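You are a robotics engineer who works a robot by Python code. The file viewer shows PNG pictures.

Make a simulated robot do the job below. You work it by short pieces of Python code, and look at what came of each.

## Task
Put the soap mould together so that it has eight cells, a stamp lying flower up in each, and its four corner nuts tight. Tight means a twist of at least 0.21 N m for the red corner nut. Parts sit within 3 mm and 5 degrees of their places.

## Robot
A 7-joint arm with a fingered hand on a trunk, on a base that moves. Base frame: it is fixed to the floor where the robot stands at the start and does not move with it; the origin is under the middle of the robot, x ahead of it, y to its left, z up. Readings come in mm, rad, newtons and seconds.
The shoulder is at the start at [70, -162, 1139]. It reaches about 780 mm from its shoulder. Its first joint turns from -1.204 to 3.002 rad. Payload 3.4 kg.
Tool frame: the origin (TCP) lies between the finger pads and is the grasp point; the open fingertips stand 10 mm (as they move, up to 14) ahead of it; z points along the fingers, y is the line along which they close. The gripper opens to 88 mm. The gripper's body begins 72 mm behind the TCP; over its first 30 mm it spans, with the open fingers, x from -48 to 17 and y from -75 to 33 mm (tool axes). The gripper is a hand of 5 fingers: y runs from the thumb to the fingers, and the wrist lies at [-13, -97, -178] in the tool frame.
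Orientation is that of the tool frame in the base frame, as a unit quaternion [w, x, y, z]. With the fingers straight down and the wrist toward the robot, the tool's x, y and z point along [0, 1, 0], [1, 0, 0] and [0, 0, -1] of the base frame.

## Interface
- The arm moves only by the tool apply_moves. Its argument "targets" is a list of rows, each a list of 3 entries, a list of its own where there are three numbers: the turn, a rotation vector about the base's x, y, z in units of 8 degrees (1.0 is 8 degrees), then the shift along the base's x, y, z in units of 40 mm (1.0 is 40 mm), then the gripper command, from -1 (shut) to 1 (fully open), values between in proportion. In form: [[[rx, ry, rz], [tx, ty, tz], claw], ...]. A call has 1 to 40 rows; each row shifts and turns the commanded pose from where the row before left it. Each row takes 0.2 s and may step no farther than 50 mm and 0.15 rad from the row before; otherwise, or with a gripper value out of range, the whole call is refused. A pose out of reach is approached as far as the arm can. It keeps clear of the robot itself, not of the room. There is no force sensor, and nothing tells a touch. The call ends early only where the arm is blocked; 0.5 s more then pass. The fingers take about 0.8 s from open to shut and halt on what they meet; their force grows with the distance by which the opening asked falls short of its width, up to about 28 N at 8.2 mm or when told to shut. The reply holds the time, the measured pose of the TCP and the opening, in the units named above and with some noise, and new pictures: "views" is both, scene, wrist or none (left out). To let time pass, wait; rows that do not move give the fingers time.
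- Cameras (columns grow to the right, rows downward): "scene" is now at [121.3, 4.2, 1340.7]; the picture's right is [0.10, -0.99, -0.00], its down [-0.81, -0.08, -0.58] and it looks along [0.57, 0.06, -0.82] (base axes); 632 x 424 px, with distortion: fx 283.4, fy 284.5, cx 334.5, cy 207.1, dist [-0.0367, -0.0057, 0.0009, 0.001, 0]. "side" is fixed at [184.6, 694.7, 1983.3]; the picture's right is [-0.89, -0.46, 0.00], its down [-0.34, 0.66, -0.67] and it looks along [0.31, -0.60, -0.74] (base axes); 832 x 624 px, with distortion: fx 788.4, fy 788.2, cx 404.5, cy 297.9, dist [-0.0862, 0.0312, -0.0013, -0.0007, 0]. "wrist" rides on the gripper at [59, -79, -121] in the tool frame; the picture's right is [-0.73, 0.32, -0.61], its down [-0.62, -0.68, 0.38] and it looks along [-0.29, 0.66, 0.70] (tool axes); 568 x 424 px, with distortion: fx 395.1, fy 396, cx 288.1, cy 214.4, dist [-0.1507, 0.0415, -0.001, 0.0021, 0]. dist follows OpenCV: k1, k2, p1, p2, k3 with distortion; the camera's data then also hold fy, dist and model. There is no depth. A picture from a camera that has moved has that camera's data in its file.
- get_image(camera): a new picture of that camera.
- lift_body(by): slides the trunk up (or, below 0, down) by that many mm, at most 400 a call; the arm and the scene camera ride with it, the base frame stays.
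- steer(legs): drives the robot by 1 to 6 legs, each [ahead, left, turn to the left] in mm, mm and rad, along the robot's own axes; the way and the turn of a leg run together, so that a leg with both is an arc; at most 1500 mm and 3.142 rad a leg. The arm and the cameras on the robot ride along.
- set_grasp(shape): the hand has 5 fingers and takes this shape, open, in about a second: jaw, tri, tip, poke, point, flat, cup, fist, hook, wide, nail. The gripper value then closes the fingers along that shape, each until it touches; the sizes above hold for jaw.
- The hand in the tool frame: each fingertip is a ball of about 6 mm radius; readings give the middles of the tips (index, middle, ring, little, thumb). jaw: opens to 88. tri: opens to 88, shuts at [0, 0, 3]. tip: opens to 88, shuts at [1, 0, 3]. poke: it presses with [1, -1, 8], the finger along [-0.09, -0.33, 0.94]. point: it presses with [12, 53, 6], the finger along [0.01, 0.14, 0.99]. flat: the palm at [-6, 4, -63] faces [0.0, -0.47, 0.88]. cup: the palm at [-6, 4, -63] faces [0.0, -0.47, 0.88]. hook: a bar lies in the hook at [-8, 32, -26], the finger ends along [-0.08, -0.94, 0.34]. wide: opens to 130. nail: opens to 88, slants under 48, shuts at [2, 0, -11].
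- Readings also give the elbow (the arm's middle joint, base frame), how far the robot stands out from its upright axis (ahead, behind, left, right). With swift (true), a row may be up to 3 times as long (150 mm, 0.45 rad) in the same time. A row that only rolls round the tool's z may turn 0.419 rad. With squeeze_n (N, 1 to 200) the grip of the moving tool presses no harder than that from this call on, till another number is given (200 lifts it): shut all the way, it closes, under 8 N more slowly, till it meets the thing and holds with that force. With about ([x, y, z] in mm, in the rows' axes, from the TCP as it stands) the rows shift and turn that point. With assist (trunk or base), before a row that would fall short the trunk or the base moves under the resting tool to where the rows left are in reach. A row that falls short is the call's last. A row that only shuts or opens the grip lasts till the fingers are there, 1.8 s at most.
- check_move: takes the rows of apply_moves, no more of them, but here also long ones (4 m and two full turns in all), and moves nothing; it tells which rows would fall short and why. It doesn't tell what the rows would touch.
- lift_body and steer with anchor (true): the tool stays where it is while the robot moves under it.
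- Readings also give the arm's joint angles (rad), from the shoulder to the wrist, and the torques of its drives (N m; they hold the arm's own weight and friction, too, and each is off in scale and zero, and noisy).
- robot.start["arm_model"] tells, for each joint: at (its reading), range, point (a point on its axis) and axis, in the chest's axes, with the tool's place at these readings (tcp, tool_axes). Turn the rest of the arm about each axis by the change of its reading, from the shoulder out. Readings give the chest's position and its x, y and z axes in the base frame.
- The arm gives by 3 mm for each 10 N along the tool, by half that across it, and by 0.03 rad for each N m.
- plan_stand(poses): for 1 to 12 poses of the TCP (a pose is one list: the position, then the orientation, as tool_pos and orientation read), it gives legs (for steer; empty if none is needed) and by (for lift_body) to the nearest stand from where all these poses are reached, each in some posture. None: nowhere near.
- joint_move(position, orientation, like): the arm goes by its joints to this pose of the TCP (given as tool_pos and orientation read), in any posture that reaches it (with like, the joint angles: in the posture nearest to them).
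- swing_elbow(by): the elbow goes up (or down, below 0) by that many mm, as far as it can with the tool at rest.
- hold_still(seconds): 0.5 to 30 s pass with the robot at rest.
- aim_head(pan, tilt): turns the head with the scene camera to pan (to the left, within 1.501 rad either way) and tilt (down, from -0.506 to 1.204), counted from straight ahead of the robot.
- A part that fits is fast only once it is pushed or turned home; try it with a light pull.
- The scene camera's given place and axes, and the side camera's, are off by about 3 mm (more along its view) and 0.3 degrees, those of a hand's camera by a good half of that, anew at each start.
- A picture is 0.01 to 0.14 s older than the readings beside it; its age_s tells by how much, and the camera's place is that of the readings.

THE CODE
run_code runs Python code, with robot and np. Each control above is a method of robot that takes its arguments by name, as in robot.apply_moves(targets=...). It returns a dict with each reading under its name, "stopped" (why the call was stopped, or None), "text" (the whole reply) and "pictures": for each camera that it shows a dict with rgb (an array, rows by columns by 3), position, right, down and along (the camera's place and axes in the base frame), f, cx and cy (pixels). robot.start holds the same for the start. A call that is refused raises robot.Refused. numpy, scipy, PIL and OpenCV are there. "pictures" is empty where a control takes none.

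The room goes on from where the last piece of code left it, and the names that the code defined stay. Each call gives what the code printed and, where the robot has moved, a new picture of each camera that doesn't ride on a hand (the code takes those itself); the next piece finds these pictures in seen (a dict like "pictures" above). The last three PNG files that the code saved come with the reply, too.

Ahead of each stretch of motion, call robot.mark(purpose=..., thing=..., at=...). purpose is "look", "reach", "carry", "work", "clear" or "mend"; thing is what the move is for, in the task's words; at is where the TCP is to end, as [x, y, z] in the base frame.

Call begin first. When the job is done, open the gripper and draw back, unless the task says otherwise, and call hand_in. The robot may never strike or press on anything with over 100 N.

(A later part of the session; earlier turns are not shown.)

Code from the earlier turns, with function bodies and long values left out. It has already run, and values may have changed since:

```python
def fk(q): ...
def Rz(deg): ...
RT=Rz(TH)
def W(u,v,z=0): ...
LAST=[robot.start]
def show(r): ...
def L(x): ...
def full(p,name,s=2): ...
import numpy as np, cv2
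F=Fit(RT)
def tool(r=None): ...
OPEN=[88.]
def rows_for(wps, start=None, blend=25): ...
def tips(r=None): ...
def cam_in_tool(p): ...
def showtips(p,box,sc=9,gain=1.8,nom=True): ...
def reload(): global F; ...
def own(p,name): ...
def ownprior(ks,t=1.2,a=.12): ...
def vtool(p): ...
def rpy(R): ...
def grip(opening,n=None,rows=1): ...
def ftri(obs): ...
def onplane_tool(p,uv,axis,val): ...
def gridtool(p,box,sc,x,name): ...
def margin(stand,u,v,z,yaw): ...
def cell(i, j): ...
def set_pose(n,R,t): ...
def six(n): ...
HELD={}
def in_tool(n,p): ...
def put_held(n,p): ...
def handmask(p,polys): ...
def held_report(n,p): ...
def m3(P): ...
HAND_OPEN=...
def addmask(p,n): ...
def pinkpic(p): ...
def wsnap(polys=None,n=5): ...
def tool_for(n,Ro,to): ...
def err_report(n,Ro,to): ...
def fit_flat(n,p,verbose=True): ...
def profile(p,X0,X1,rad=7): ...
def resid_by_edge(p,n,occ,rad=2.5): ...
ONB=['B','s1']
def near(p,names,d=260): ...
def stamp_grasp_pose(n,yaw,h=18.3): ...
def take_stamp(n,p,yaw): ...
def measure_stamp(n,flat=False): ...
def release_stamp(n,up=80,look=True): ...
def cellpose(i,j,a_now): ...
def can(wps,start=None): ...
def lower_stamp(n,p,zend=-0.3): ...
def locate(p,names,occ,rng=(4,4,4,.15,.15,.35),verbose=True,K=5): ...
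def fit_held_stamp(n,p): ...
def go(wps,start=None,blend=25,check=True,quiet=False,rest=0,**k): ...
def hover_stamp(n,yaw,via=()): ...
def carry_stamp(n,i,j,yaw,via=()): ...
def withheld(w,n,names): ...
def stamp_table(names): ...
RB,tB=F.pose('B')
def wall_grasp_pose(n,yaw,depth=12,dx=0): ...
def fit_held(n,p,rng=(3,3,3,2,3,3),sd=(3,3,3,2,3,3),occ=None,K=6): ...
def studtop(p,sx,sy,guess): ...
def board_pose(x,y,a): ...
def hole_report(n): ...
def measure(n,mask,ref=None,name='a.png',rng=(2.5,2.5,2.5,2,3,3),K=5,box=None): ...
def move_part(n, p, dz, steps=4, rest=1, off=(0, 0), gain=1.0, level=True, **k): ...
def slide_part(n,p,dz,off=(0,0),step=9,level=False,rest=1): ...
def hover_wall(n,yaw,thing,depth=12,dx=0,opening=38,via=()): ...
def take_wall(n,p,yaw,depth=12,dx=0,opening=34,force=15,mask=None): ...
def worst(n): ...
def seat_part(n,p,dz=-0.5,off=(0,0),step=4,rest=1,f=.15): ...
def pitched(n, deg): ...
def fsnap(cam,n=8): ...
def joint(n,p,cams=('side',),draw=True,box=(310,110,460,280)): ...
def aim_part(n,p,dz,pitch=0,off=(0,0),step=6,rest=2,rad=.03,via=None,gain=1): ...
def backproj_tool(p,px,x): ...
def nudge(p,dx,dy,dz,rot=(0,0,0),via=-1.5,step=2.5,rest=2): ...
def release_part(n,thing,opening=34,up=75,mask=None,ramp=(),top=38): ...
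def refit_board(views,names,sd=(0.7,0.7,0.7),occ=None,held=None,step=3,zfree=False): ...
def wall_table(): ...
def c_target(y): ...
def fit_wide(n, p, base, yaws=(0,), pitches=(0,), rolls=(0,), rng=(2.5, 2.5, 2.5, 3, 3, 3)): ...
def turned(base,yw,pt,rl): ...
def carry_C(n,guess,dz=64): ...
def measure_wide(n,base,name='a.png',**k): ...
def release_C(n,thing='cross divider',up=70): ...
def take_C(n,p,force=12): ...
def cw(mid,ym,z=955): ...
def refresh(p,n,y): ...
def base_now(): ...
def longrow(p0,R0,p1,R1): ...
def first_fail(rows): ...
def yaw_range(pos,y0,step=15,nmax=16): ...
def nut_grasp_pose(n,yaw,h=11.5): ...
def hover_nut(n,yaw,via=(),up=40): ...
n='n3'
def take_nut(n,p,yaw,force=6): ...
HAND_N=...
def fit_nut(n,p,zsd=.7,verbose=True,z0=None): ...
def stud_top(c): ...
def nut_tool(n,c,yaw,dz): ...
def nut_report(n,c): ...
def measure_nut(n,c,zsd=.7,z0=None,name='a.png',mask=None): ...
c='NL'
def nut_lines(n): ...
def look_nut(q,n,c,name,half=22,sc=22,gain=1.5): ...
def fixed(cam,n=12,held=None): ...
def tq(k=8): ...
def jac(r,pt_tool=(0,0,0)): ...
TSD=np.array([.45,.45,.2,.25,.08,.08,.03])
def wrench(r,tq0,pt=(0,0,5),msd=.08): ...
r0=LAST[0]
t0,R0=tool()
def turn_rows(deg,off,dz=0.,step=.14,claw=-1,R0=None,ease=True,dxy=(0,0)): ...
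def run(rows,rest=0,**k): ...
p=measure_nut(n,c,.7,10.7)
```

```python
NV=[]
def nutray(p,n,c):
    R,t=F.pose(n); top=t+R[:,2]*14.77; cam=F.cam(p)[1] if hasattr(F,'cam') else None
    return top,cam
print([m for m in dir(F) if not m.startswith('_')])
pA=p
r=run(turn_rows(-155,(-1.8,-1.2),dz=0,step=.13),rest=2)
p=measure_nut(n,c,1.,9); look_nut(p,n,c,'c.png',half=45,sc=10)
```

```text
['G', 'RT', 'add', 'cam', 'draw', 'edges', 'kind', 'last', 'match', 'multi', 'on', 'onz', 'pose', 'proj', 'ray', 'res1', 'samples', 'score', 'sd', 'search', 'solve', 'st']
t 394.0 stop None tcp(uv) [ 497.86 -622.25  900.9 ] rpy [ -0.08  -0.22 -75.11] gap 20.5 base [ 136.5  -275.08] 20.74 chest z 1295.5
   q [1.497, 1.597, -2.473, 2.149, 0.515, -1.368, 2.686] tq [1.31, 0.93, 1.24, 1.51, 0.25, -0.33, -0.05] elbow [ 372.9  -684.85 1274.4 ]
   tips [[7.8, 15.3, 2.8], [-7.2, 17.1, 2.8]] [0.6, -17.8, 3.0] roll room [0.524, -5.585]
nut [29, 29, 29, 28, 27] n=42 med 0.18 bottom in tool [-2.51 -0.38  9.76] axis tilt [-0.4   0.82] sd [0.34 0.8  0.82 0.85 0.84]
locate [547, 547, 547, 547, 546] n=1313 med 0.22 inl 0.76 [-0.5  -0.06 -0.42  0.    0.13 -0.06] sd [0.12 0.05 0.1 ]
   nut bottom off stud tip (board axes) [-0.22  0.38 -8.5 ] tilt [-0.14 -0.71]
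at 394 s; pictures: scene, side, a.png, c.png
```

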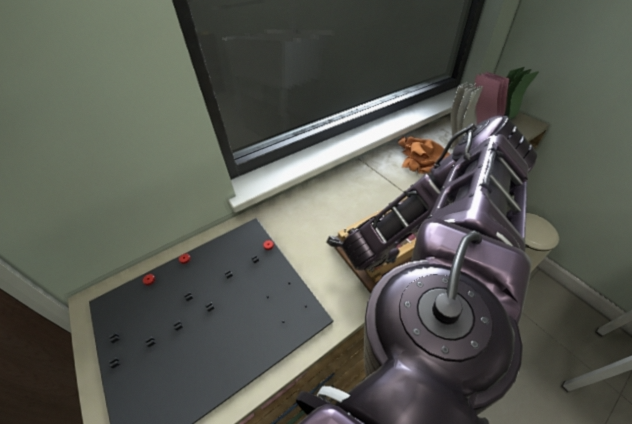

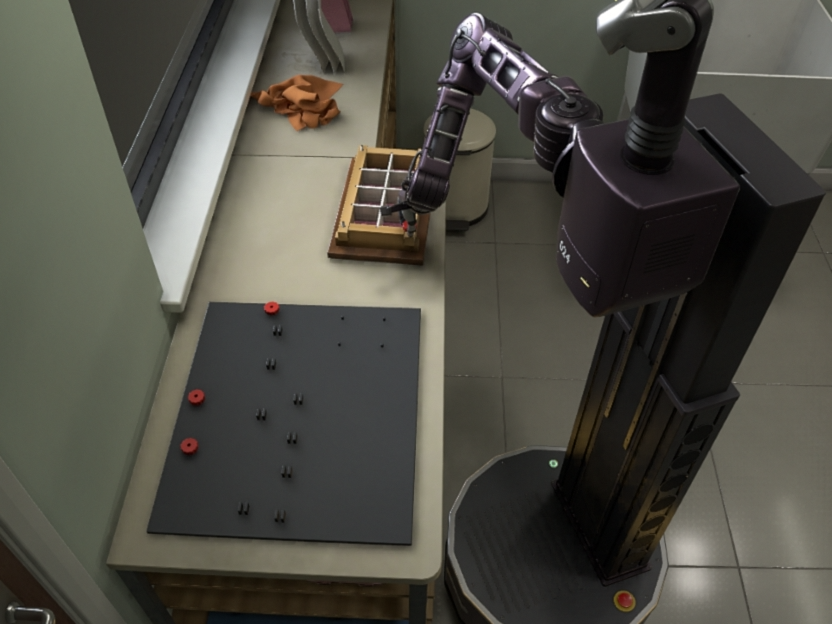

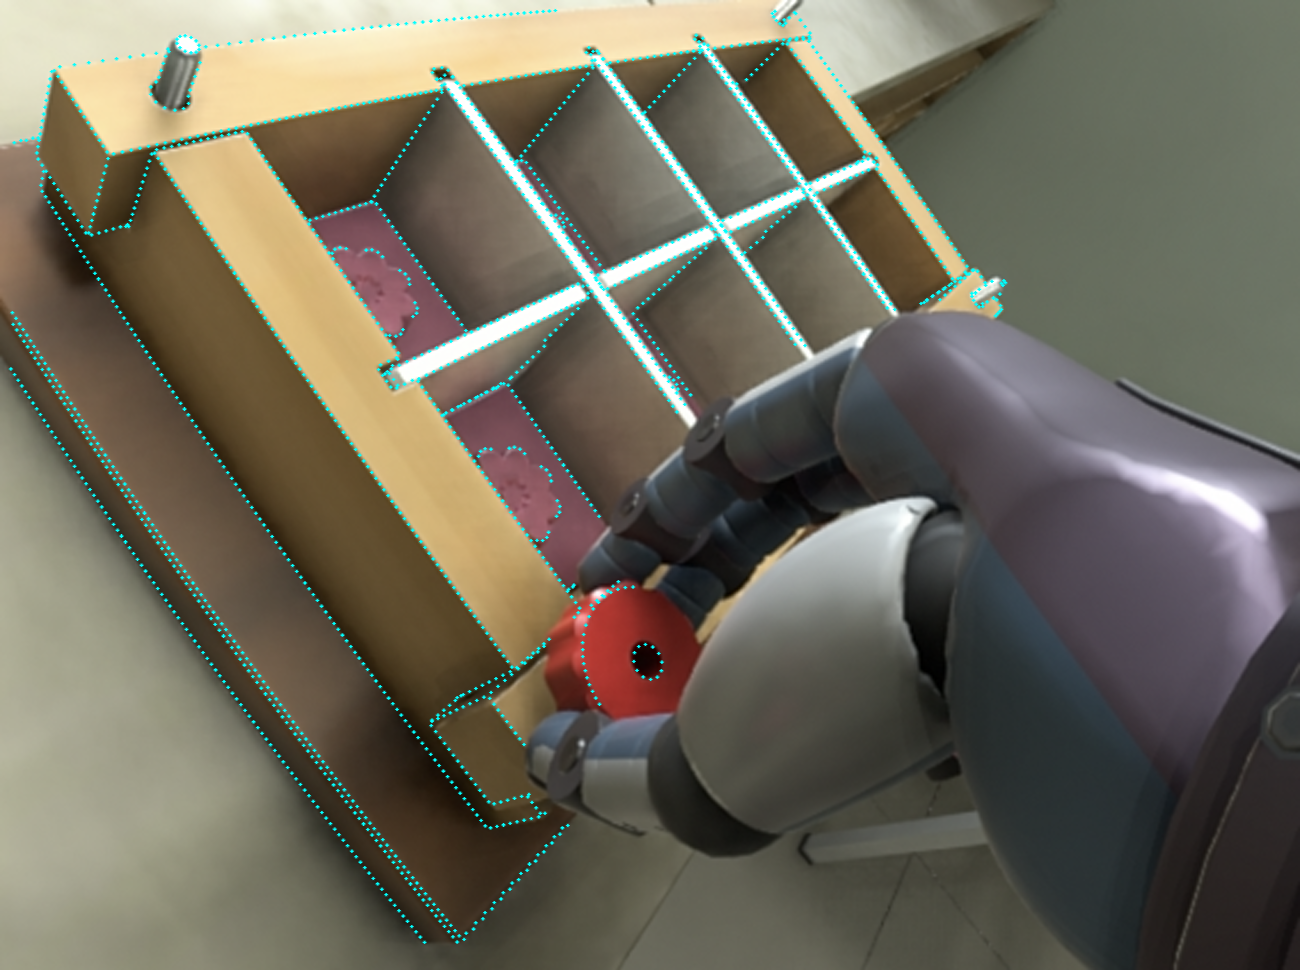

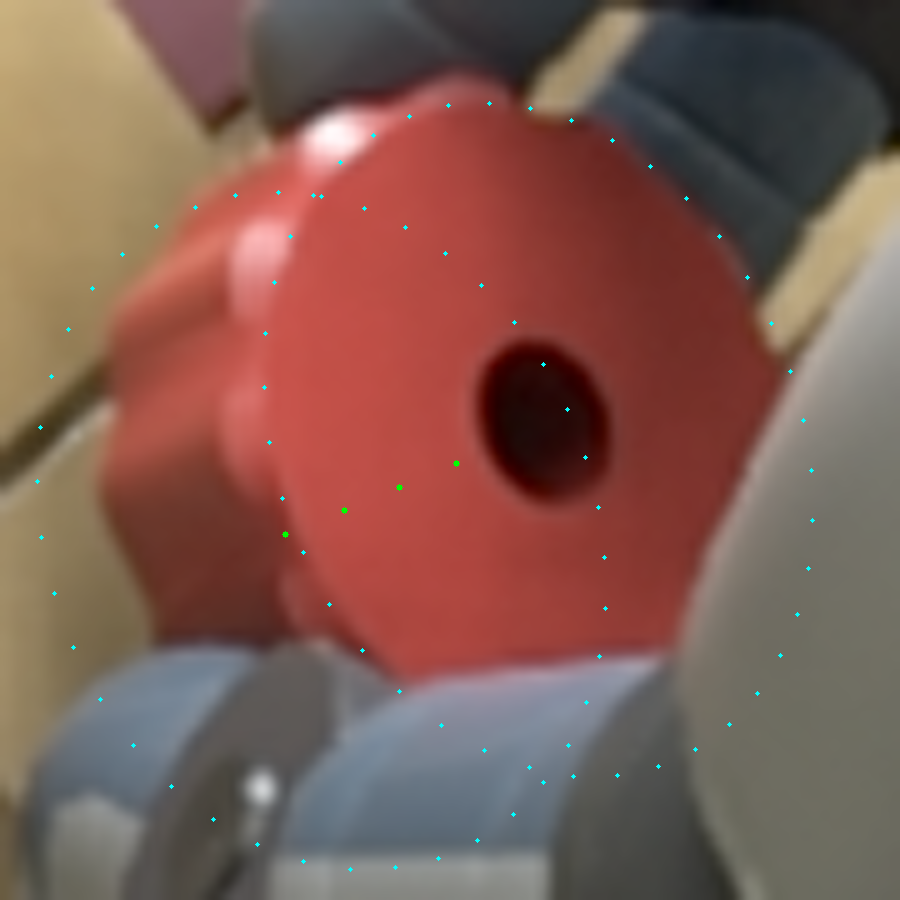

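```python
def roll_rows(deg,step,claw,dz=0.):
    return turn_rows(deg,(0,0),dz=dz,step=step,claw=claw)
for d in (270,285,300,315,330):
    rows=roll_rows(d,.33,0.09)
    print(d,first_fail(rows), first_fail(rows+roll_rows(-d-20,.3,-1)) if len(rows+roll_rows(-d-20,.3,-1))<=40 else None)
pB=p
u=F.proj(p,stud_top('FL')[None])[0]; print(u)
im=np.clip(p['img'],0,255).astype(np.uint8)[0:70,50:110]; cv2.imwrite('a.png',cv2.resize(im,None,fx=12,fy=12,interpolation=cv2.INTER_CUBIC)[...,::-1])
```

```text
270 (None, '') (None, '')
285 (None, '') (None, '')
300 (None, '') (None, '')
315 (None, '') (None, '')
330 (None, '') None
[81.69 18.83]
at 394 s; pictures: scene, side, a.png
```

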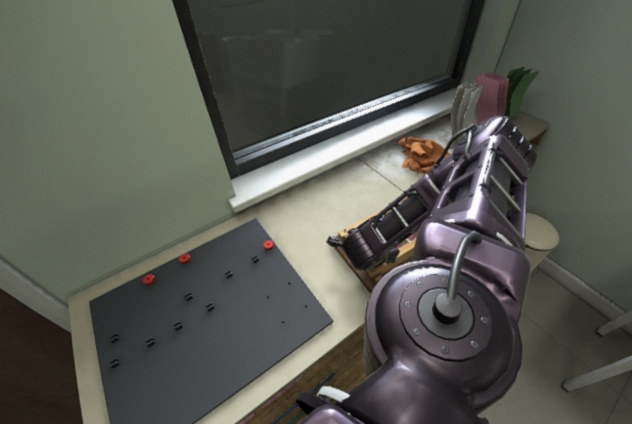

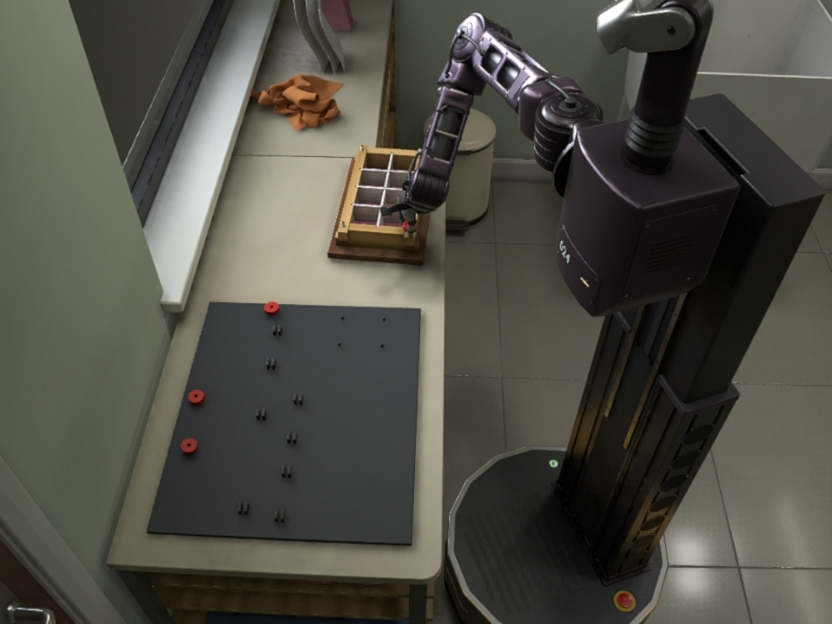

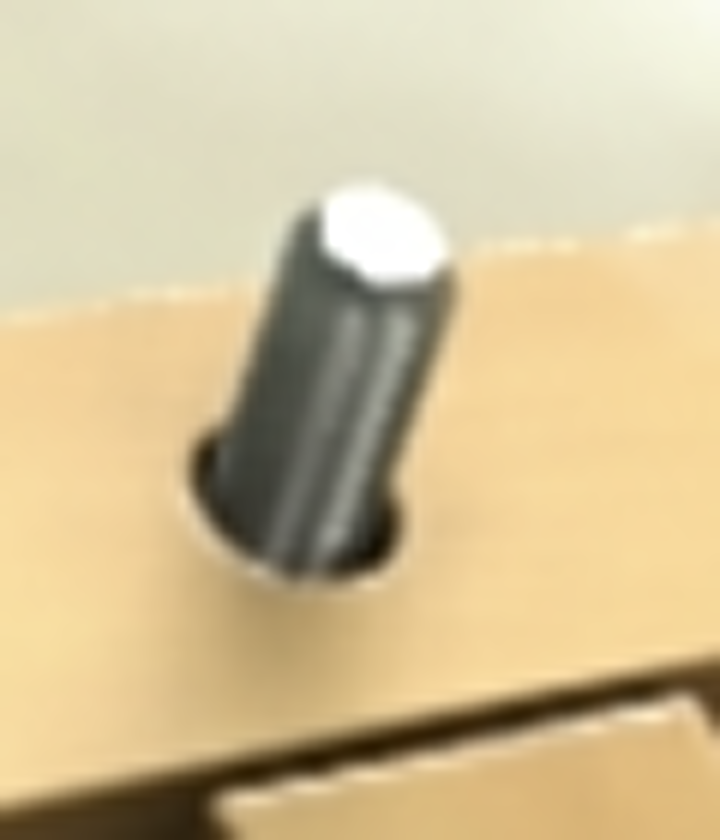

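```python
def swing_back(deg,shift,opening=48,step=.33,rest=1):
    cl=opening/44-1; a1=np.degrees(.14)
    rows=[[[0,0,0],[0,0,0],cl],[[0,0,a1/8],(RT@np.array(shift,float)/40).tolist(),cl]]
    left=np.radians(deg-a1)-.2-.1; k=int(np.ceil(left/step)); ang=[left/k]*k+[.2,.1]
    rows+=[[[0,0,float(np.degrees(a)/8)],[0,0,0],cl] for a in ang]
    return run(rows,rest=rest)
robot.mark(purpose='work',thing='corner nut',at=L(W(496.8,-623.8,900.5)))
r=swing_back(300,[-1.0,-1.3,0],rest=2)
p=wsnap(HAND_OPEN); full(p,'a.png',2.29)
```

```text
t 399.3 stop None tcp(uv) [ 496.29 -625.6   899.7 ] rpy [  -0.36    0.05 -135.02] gap 50.1 base [ 136.5  -275.08] 20.74 chest z 1296.1
   q [1.492, 1.438, -2.334, 1.82, -1.805, 1.414, 0.052] tq [4.87, 0.84, 2.62, 0.62, 0.12, 0.43, 0.05] elbow [ 419.02 -663.95 1270.6 ]
   tips [[7.5, 29.4, 4.0], [-8.4, 29.6, 3.9]] [0.0, -31.6, 3.2] roll room [5.76, -1.222]
at 399 s; pictures: scene, side, a.png
```

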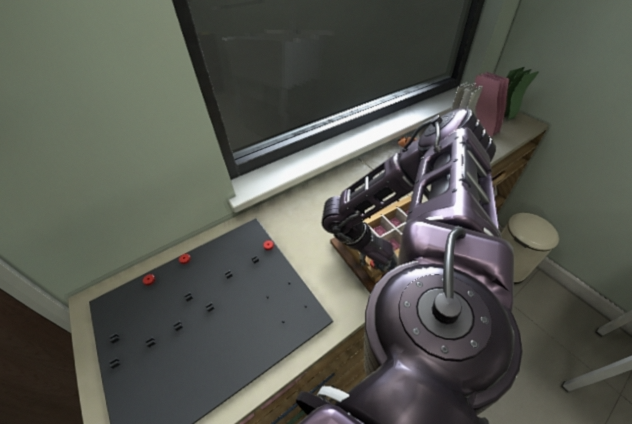

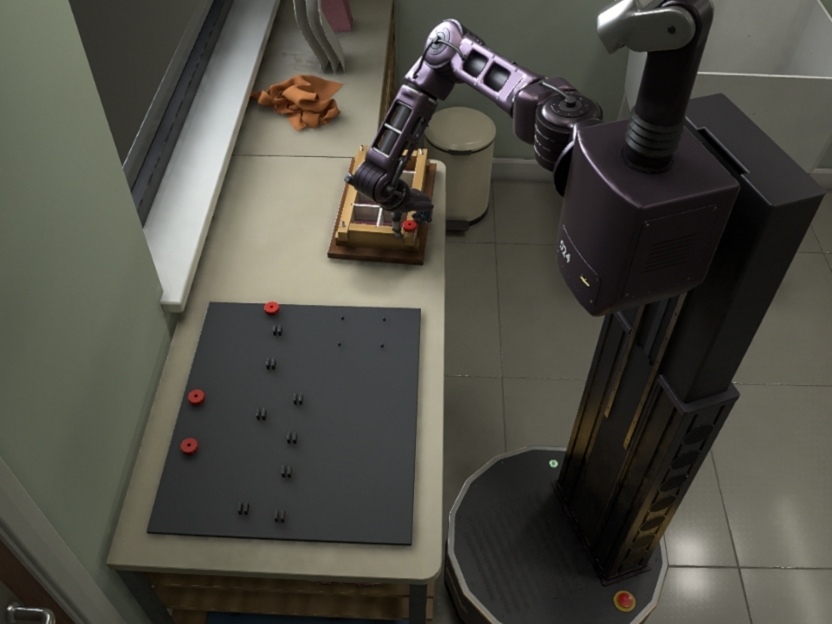

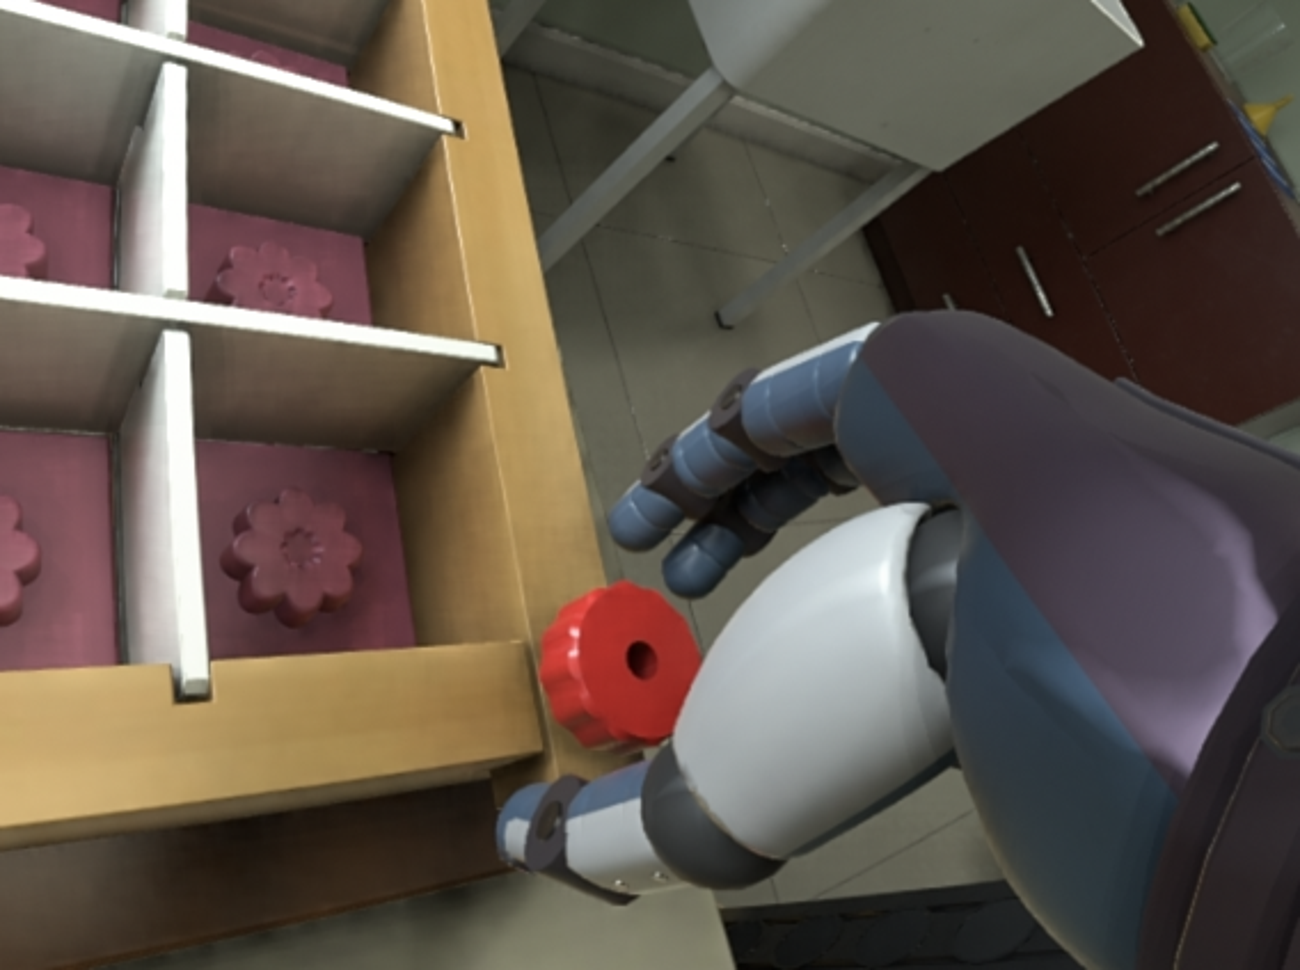

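```python
def nut_on_stud(n,c,p,z0=-9,draw='a.png',loc=True,lsd=.25):
    occ=[x for x in ONB if x!=n]; 
    set_pose(n,np.eye(3),stud_top(c)+[0,0,z0])
    if loc: locate(p,occ,occ+[n])
    ks=[k for k in six(n) if not k.endswith('.a')]
    pr={k:(F.G[k],s) for k,s in zip(ks,(lsd,lsd,3,.3,.3))}
    out=F.multi(p,[n],occ+[n],ks,(.5,.5,3,.1,.1),pr,K=5,step=1.5); r=F.st[0][2]
    d=(F.pose(n)[1]-stud_top(c))@RB; it=in_tool(n,p)[1]
    print('   nut',[round(o[0]) for o in out],'n=%d med %.2f'%(len(r),np.median(np.abs(r))),'off tip',d,'sd',np.array([F.sd[k] for k in ks[:3]]),'in tool',it,'vtool',vtool(p)[0])
    if draw: F.draw(p,occ+[n],draw,occ=occ+[n],gain=1.15)
    return d,it
print(six(n))
d,it=nut_on_stud(n,c,p)
for pp_ in (pA,pB): nut_on_stud(n,c,pp_,draw=None,loc=False)
```

```text
['n3.u', 'n3.v', 'n3.z', 'n3.a', 'n3.rx', 'n3.ry']
locate [353, 353, 352, 352, 221] n=1170 med 0.28 inl 0.77 [ 0.92 -0.24 -1.35 -0.07 -0.3   0.07] sd [0.11 0.08 0.11]
   nut [42, 42, 42, 42, 42] n=70 med 0.29 off tip [-0.17 -0.06 -9.78] sd [0.23 0.1  0.34] in tool [-1.68 -0.63  9.36] vtool [ 497.33 -625.61  898.6 ]
   nut [25, 25, 25, 24, 16] n=64 med 0.38 off tip [ 1.   -0.59 -7.3 ] sd [0.18 0.19 0.34] in tool [-2.4  -2.24  7.22] vtool [ 495.71 -621.96  898.92]
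   nut [40, 39, 39, 39, 39] n=59 med 0.27 off tip [-0.22 -0.07 -8.73] sd [0.11 0.23 0.32] in tool [-2.66  0.04  9.99] vtool [ 499.09 -623.24  900.28]
at 399 s; pictures: a.png
```

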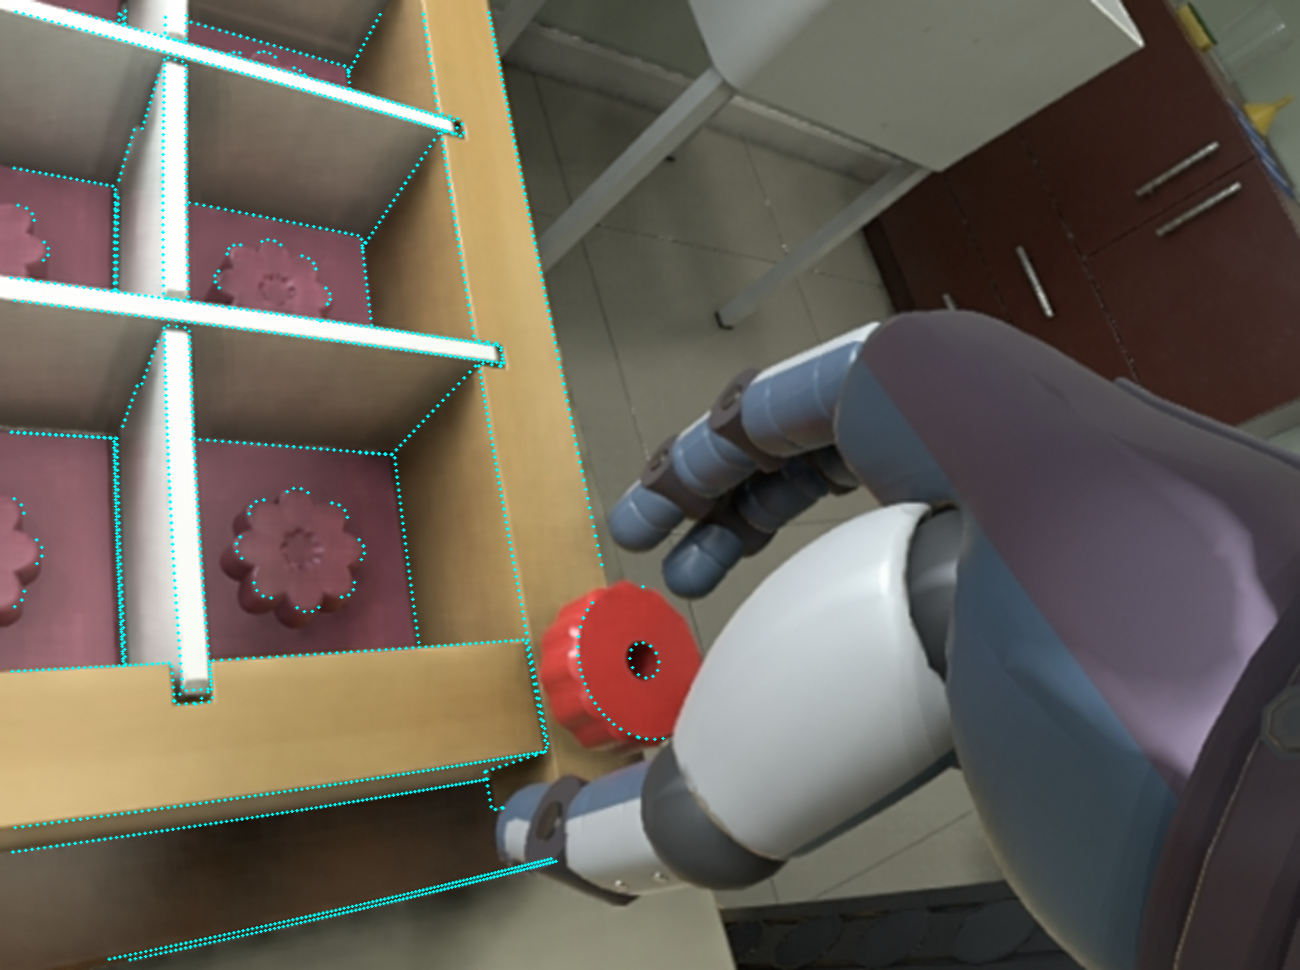

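```python
def stroke(deg,force=None,dz=0.,step=.148,close=True,rest=2,off=(0,0),dxy=(0,0)):
    rows=([[[0,0,0],[0,0,0],-1]] if close else [])+turn_rows(-deg,off,dz=dz,step=step,dxy=dxy)
    return run(rows,rest=rest,**({} if force is None else dict(squeeze_n=force)))
def ribpic(p,name,box=(225,235,325,335),sc=9):
    im=np.clip(255*(p['img']/255)**(1/1.4),0,255).astype(np.uint8)[box[1]:box[3],box[0]:box[2]]; im=cv2.resize(im,None,fx=sc,fy=sc,interpolation=cv2.INTER_CUBIC)
    if name: cv2.imwrite(name,im[...,::-1])
    return im
def ribs(ps,name='c.png'):
    cv2.imwrite(name,np.hstack([ribpic(x,None,sc=6) for x in ps])[...,::-1])
pC=p
r=stroke(160,9)
p=wsnap(HAND_N); d,it=nut_on_stud(n,c,p); ribs([pC,p])
```

```text
t 405.5 stop None tcp(uv) [ 497.78 -624.53  898.4 ] rpy [ 0.11 -0.11 65.01] gap 18.5 base [ 136.5  -275.08] 20.74 chest z 1296.1
   q [1.204, 1.787, -2.21, 1.604, -0.237, 0.583, 1.025] tq [0.31, 4.77, 2.4, -2.07, 0.02, -0.03, 0.01] elbow [ 319.9  -701.33 1294.1 ]
   tips [[8.3, 15.1, 3.1], [-7.0, 15.8, 3.7]] [2.1, -18.4, 3.1] roll room [1.396, -4.014]
locate [99, 95, 95, 95, 94] n=338 med 0.38 inl 0.63 [ 1.14 -0.    1.59  0.    0.44  0.14] sd [0.12 0.32 0.18]
   nut [33, 33, 33, 33, 11] n=57 med 0.24 off tip [ 0.53 -0.5  -7.3 ] sd [0.21 0.15 0.34] in tool [ 0.18 -0.15  9.02] vtool [ 497.59 -624.46  900.74]
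at 406 s; pictures: scene, side, a.png, c.png
```

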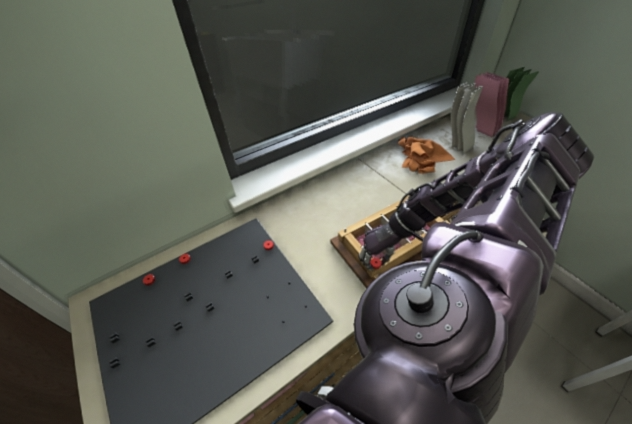

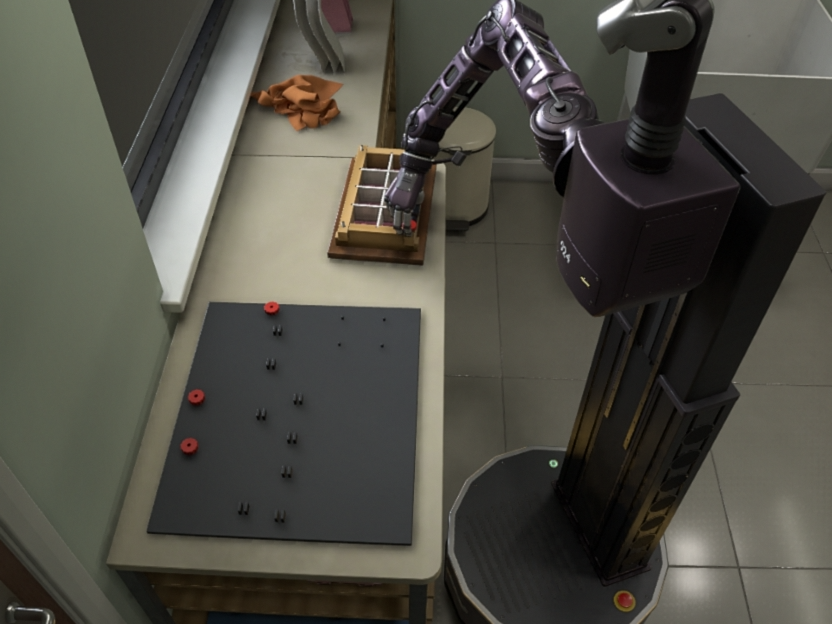

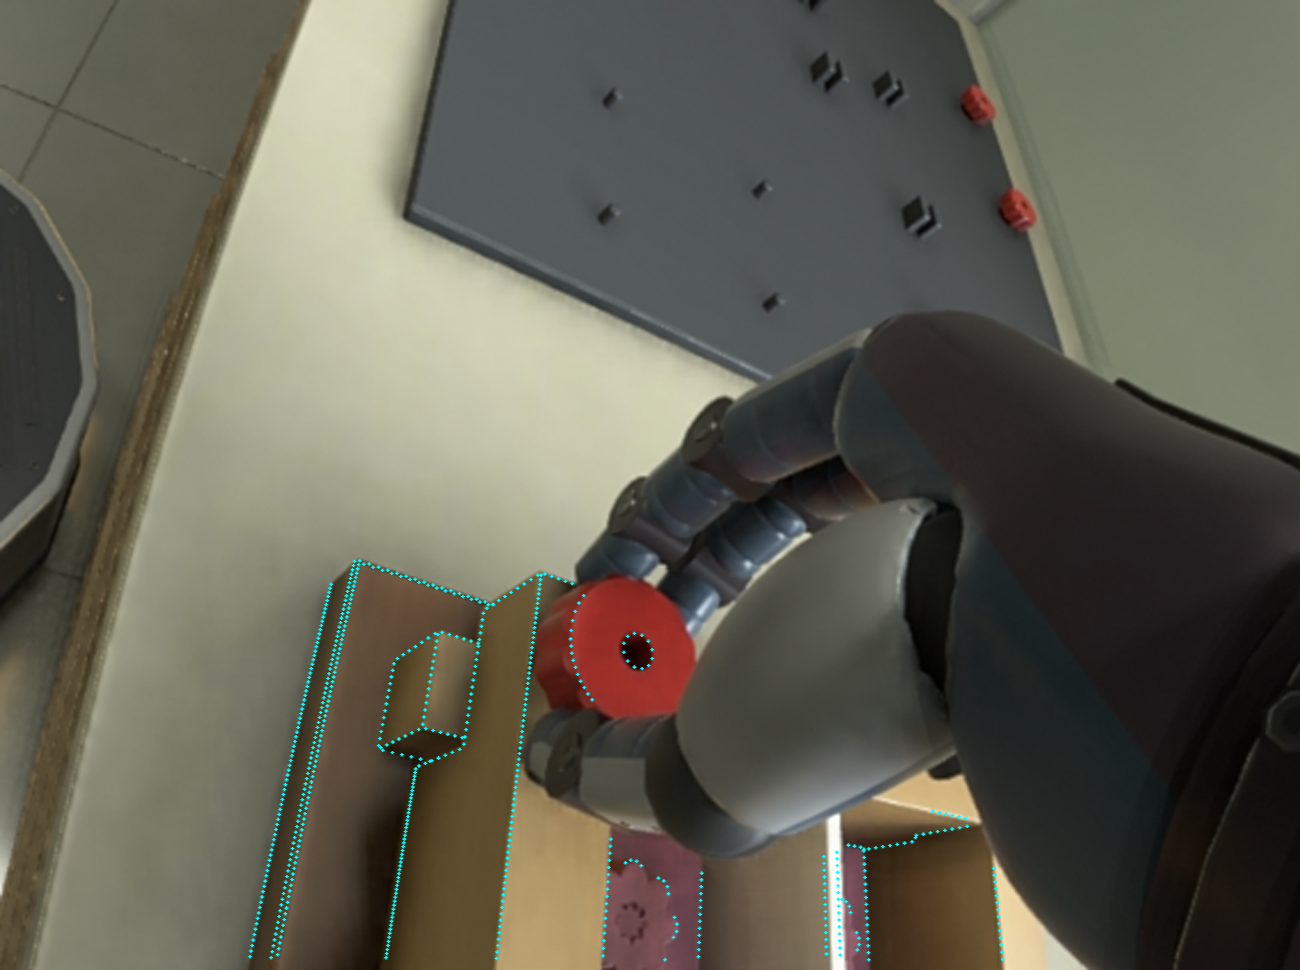

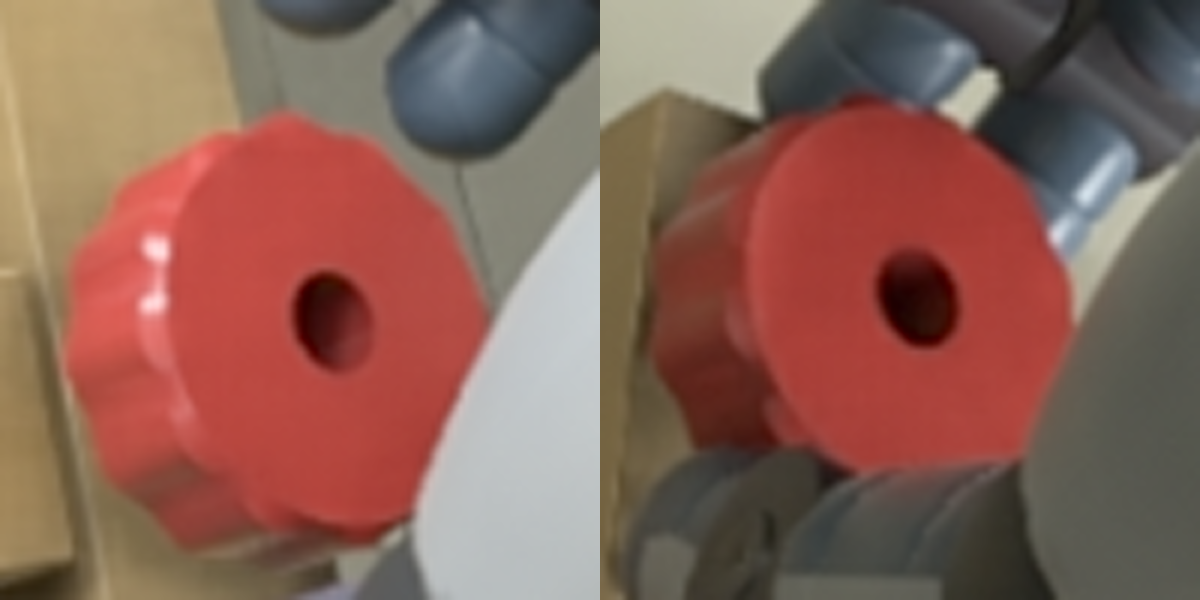

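```python
print(jac(LAST[0]))
w=wrench(LAST[0],np.array([0.34,1.73,1.24,0.84,0.37,0.59,0.08]))
pD=p
HELD[n]=in_tool(n,p)
fit_nut(n,p,zsd=1.5,z0=9); nut_report(n,c)
qs_=fsnap('scene')
```

```text
[[ 0.37  0.14  0.14  0.35 -0.94  0.  ]
 [-0.16 -0.36  0.11 -0.34 -0.13 -0.93]
 [ 0.41  0.08  0.2   0.15 -0.99  0.08]
 [-0.11  0.42  0.04  0.82  0.17  0.54]
 [ 0.07  0.07  0.05  0.54  0.05 -0.84]
 [-0.12  0.15  0.06  0.76  0.4   0.51]
 [-0.02  0.02  0.01  0.25  0.55 -0.8 ]]
   wrench by hand F(board) [ 0.53 -7.4   8.01] M [-0.03  0.07  0.03] sd [0.53 0.56 1.16 0.08 0.08 0.05] res [-0.06 -0.43  0.24 -0.06 -0.16  0.01  0.03]
nut [29, 29, 29, 29, 29] n=39 med 0.11 bottom in tool [ 0.03 -0.03  9.61] axis tilt [-0.15  0.23] sd [0.9  0.54 1.01 1.02 0.96]
   nut bottom off stud tip (board axes) [ 0.7  -0.43 -7.89] tilt [ 0.96 -0.06]
at 406 s; pictures: none, as the robot has not moved
```

```python
r=stroke(140,close=False,dz=-.5,dxy=(-.5,1.4))
wrench(r,np.array([1.31,0.93,1.24,1.51,0.25,-0.33,-0.05]))
p=wsnap(HAND_N); d,it=nut_on_stud(n,c,p); ribs([pB,pD,p])
```

```text
t 409.9 stop None tcp(uv) [ 496.81 -625.18  900.2 ] rpy [  0.21  -0.44 -75.12] gap 17.9 base [ 136.5  -275.08] 20.74 chest z 1298.6
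   q [1.426, 1.588, -2.419, 2.15, 0.503, -1.367, 2.709] tq [2.29, 0.2, 2.24, 2.92, -0.07, 0.0, 0.04] elbow [ 377.11 -685.28 1273.8 ]
   tips [[8.3, 15.1, 3.1], [-7.0, 15.8, 3.7]] [1.4, -18.1, 3.0] roll room [0.524, -6.283]
   wrench by hand F(board) [0.2  3.33 3.49] M [ 0.   -0.07 -0.  ] sd [0.53 0.53 1.09 0.08 0.07 0.05] res [-0.21  0.16 -0.19  0.24 -0.09 -0.    0.01]
locate [549, 549, 549, 549, 549] n=1308 med 0.23 inl 0.78 [ 1.43  0.43 -0.13  0.09  0.1   0.11] sd [0.12 0.05 0.1 ]
   nut [34, 34, 34, 34, 34] n=54 med 0.25 off tip [-0.23 -0.06 -9.5 ] sd [0.12 0.23 0.32] in tool [-0.43 -0.2  10.27] vtool [ 496.98 -624.03  899.8 ]
at 410 s; pictures: scene, side, a.png, c.png
```

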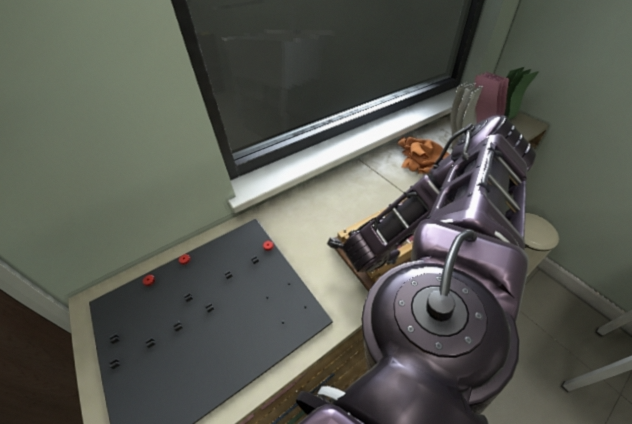

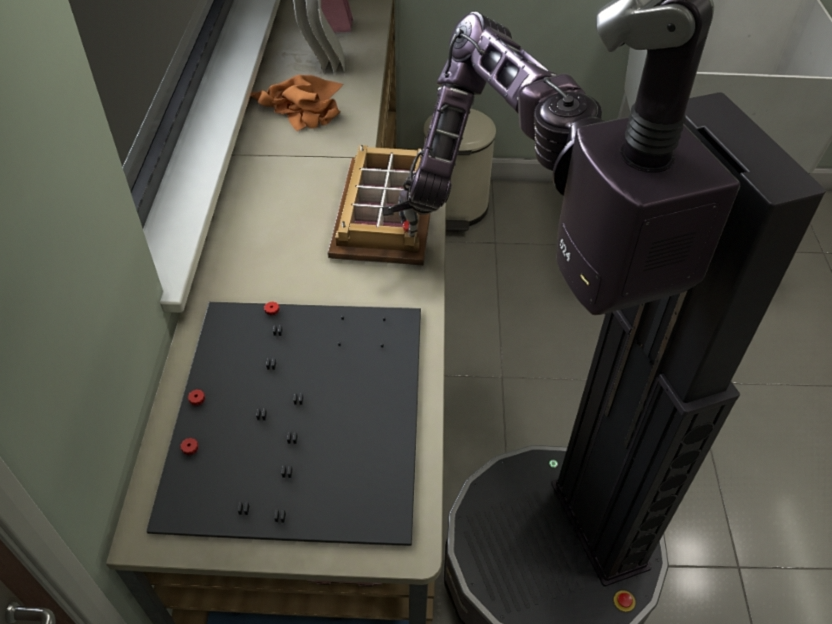

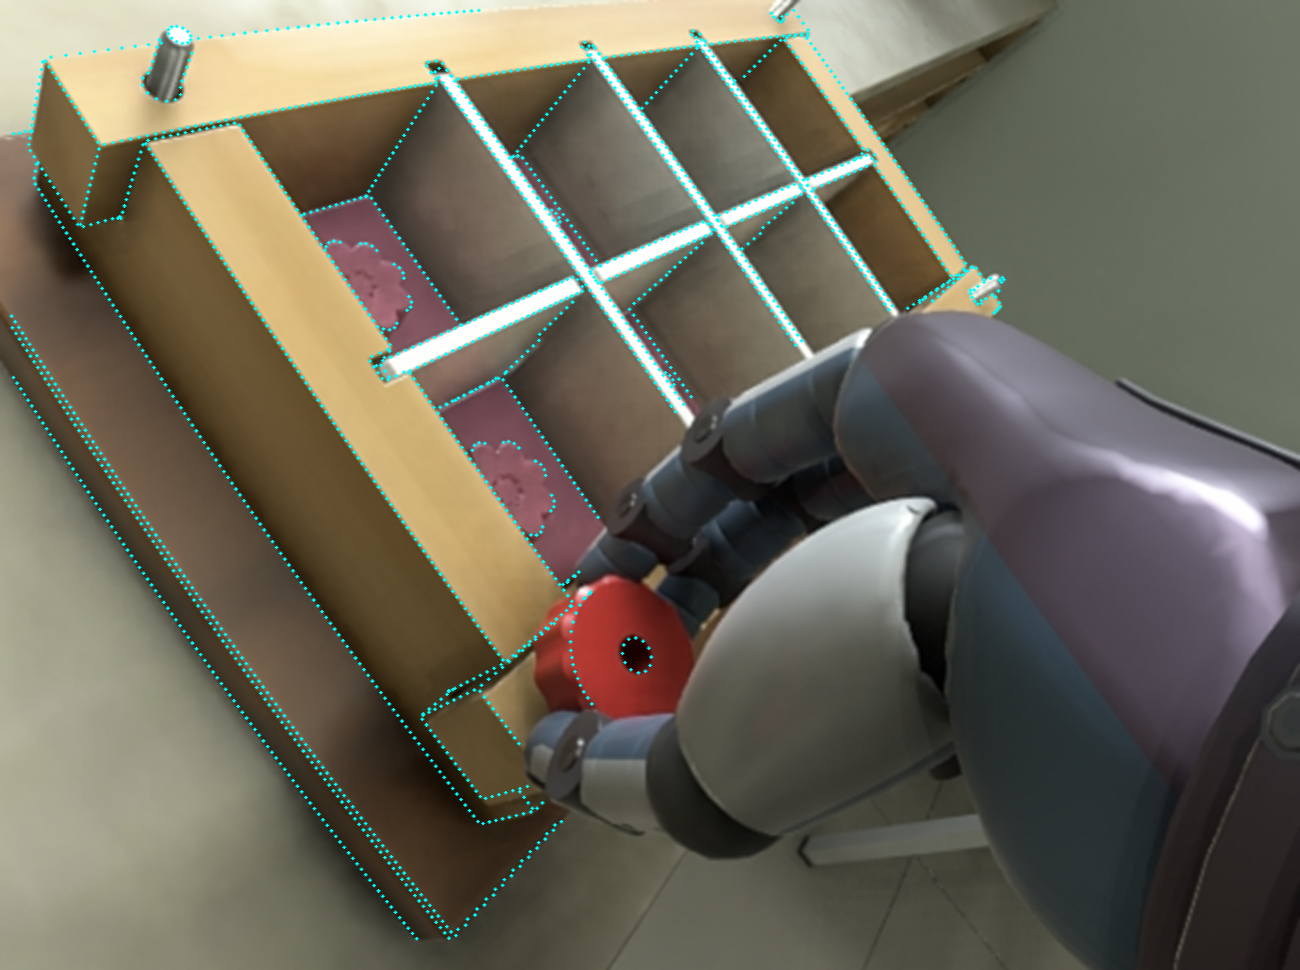

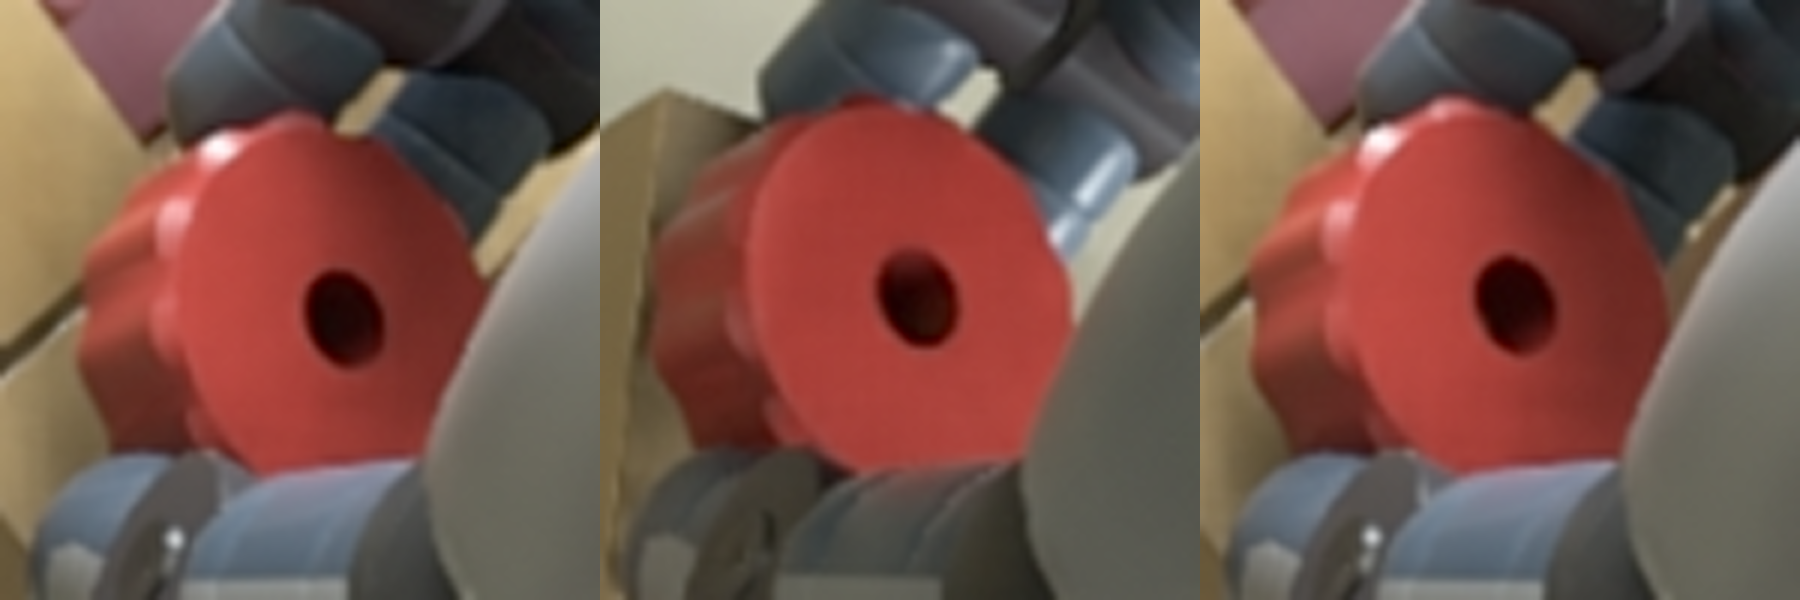

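```python
def stroke_rows(deg,step=.22,dz=None,dxy=(0,0),close=True):
    dz=-deg/360 if dz is None else dz; a=np.radians(deg)-2*(.07+.145); k=int(np.ceil(a/step))
    sh=lambda f:(RT@np.array([dxy[0]*f,dxy[1]*f,dz*f])/40).tolist(); Z=[0,0,0]; rw=lambda a,s:[[0,0,-float(np.degrees(a)/8)],s,-1]
    mid=[rw(a/k,Z) for _ in range(k)]
    return ([[Z,Z,-1]] if close else [])+[rw(.07,sh(.3)),rw(.145,sh(.4))]+mid+[rw(.145,sh(.3)),rw(.07,Z)]
for d in (330,345,360):
    print(d,first_fail(roll_rows(d,.33,0.09)), first_fail(roll_rows(d,.4,0.09)+roll_rows(-d-20,.4,-1)))
```

```text
330 (None, '') (None, '')
345 (None, '') (None, '')
360 (None, '') (None, '')
at 410 s; pictures: scene, side
```

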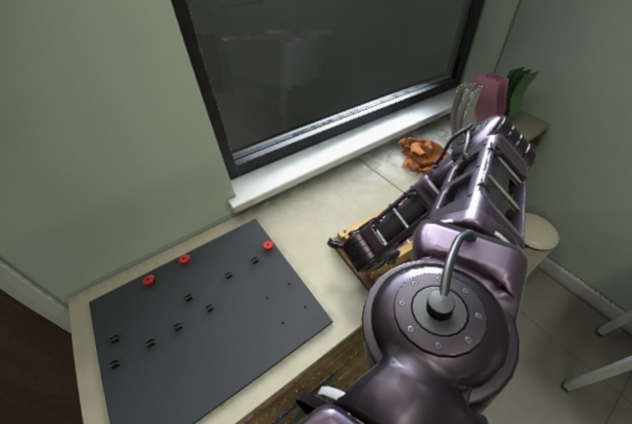

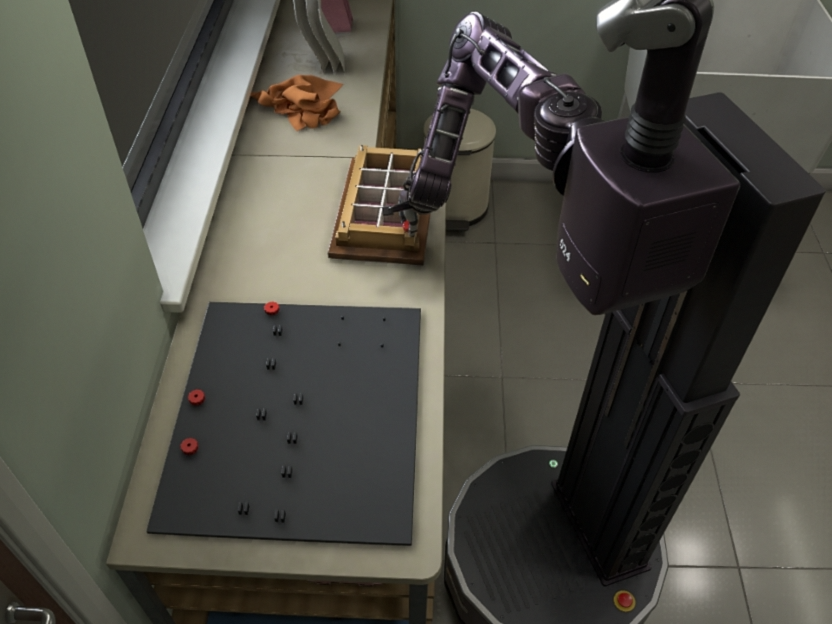

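```python
pE=p; TURNED={n:525}
r=swing_back(345,[0,0.3,.5],rest=0); rOpen=r
p0=wsnap(HAND_OPEN,n=3); d,it=nut_on_stud(n,c,p0,z0=-10,draw='b.png')
assert not r['stopped'] and np.linalg.norm(it[:2]-[-.8,-.5])<2.5
r=run(stroke_rows(345),rest=1,squeeze_n=9); TURNED[n]+=345
wrench(r,np.array([1.31,0.93,1.24,1.51,0.25,-0.33,-0.05]))
p=wsnap(HAND_N); d,it=nut_on_stud(n,c,p,z0=-10); ribs([pE,p0,p])
```

```text
t 416.2 stop None tcp(uv) [ 497.67 -621.94  899.7 ] rpy [ -0.27  -0.17 -90.03] gap 48.7 base [ 136.5  -275.08] 20.74 chest z 1300.7
   q [1.499, 1.513, -2.454, 2.08, -2.409, 1.4, -0.272] tq [2.9, -0.01, 2.34, 0.96, -0.11, 0.34, 0.01] elbow [ 399.63 -675.4  1275.  ]
   tips [[7.2, 29.8, 4.6], [-7.6, 29.8, 3.5]] [0.4, -31.1, 2.9] roll room [6.283, -0.524]
locate [510, 510, 509, 509, 206] n=1270 med 0.24 inl 0.83 [ 1.2   1.44 -1.66  0.05 -0.06 -0.02] sd [0.13 0.05 0.1 ]
   nut [38, 38, 38, 38, 38] n=65 med 0.32 off tip [ 0.09 -0.27 -9.74] sd [0.16 0.19 0.31] in tool [-1.34  1.79 10.16] vtool [ 498.2  -622.41  899.43]
t 424.3 stop None tcp(uv) [ 497.81 -622.34  899.4 ] rpy [  0.14  -0.29 -75.33] gap 19.2 base [ 136.5  -275.08] 20.74 chest z 1299.4
   q [1.415, 1.576, -2.414, 2.143, 0.51, -1.361, 2.719] tq [2.54, 1.11, 1.99, 2.87, 0.47, -0.09, -0.04] elbow [ 380.47 -681.89 1278.2 ]
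   tips [[6.4, 16.1, 3.7], [-7.8, 17.0, 4.2]] [0.4, -16.6, 2.3] roll room [0.524, -2.618]
   wrench by hand F(board) [-1.54  3.36  4.61] M [ 0.03  0.04 -0.07] sd [0.53 0.52 1.1  0.08 0.07 0.05] res [ 0.59  0.68  0.11 -0.15  0.06  0.03 -0.01]
locate [539, 537, 537, 537, 352] n=1321 med 0.25 inl 0.76 [ 1.84 -0.06 -0.63 -0.08 -0.1   0.17] sd [0.12 0.05 0.1 ]
   nut [38, 38, 38, 38, 38] n=61 med 0.24 off tip [ -0.16  -0.08 -10.35] sd [0.12 0.22 0.31] in tool [-2.53  1.   10.62] vtool [ 498.73 -622.34  899.29]
at 424 s; pictures: scene, side, b.png, a.png, c.png
```

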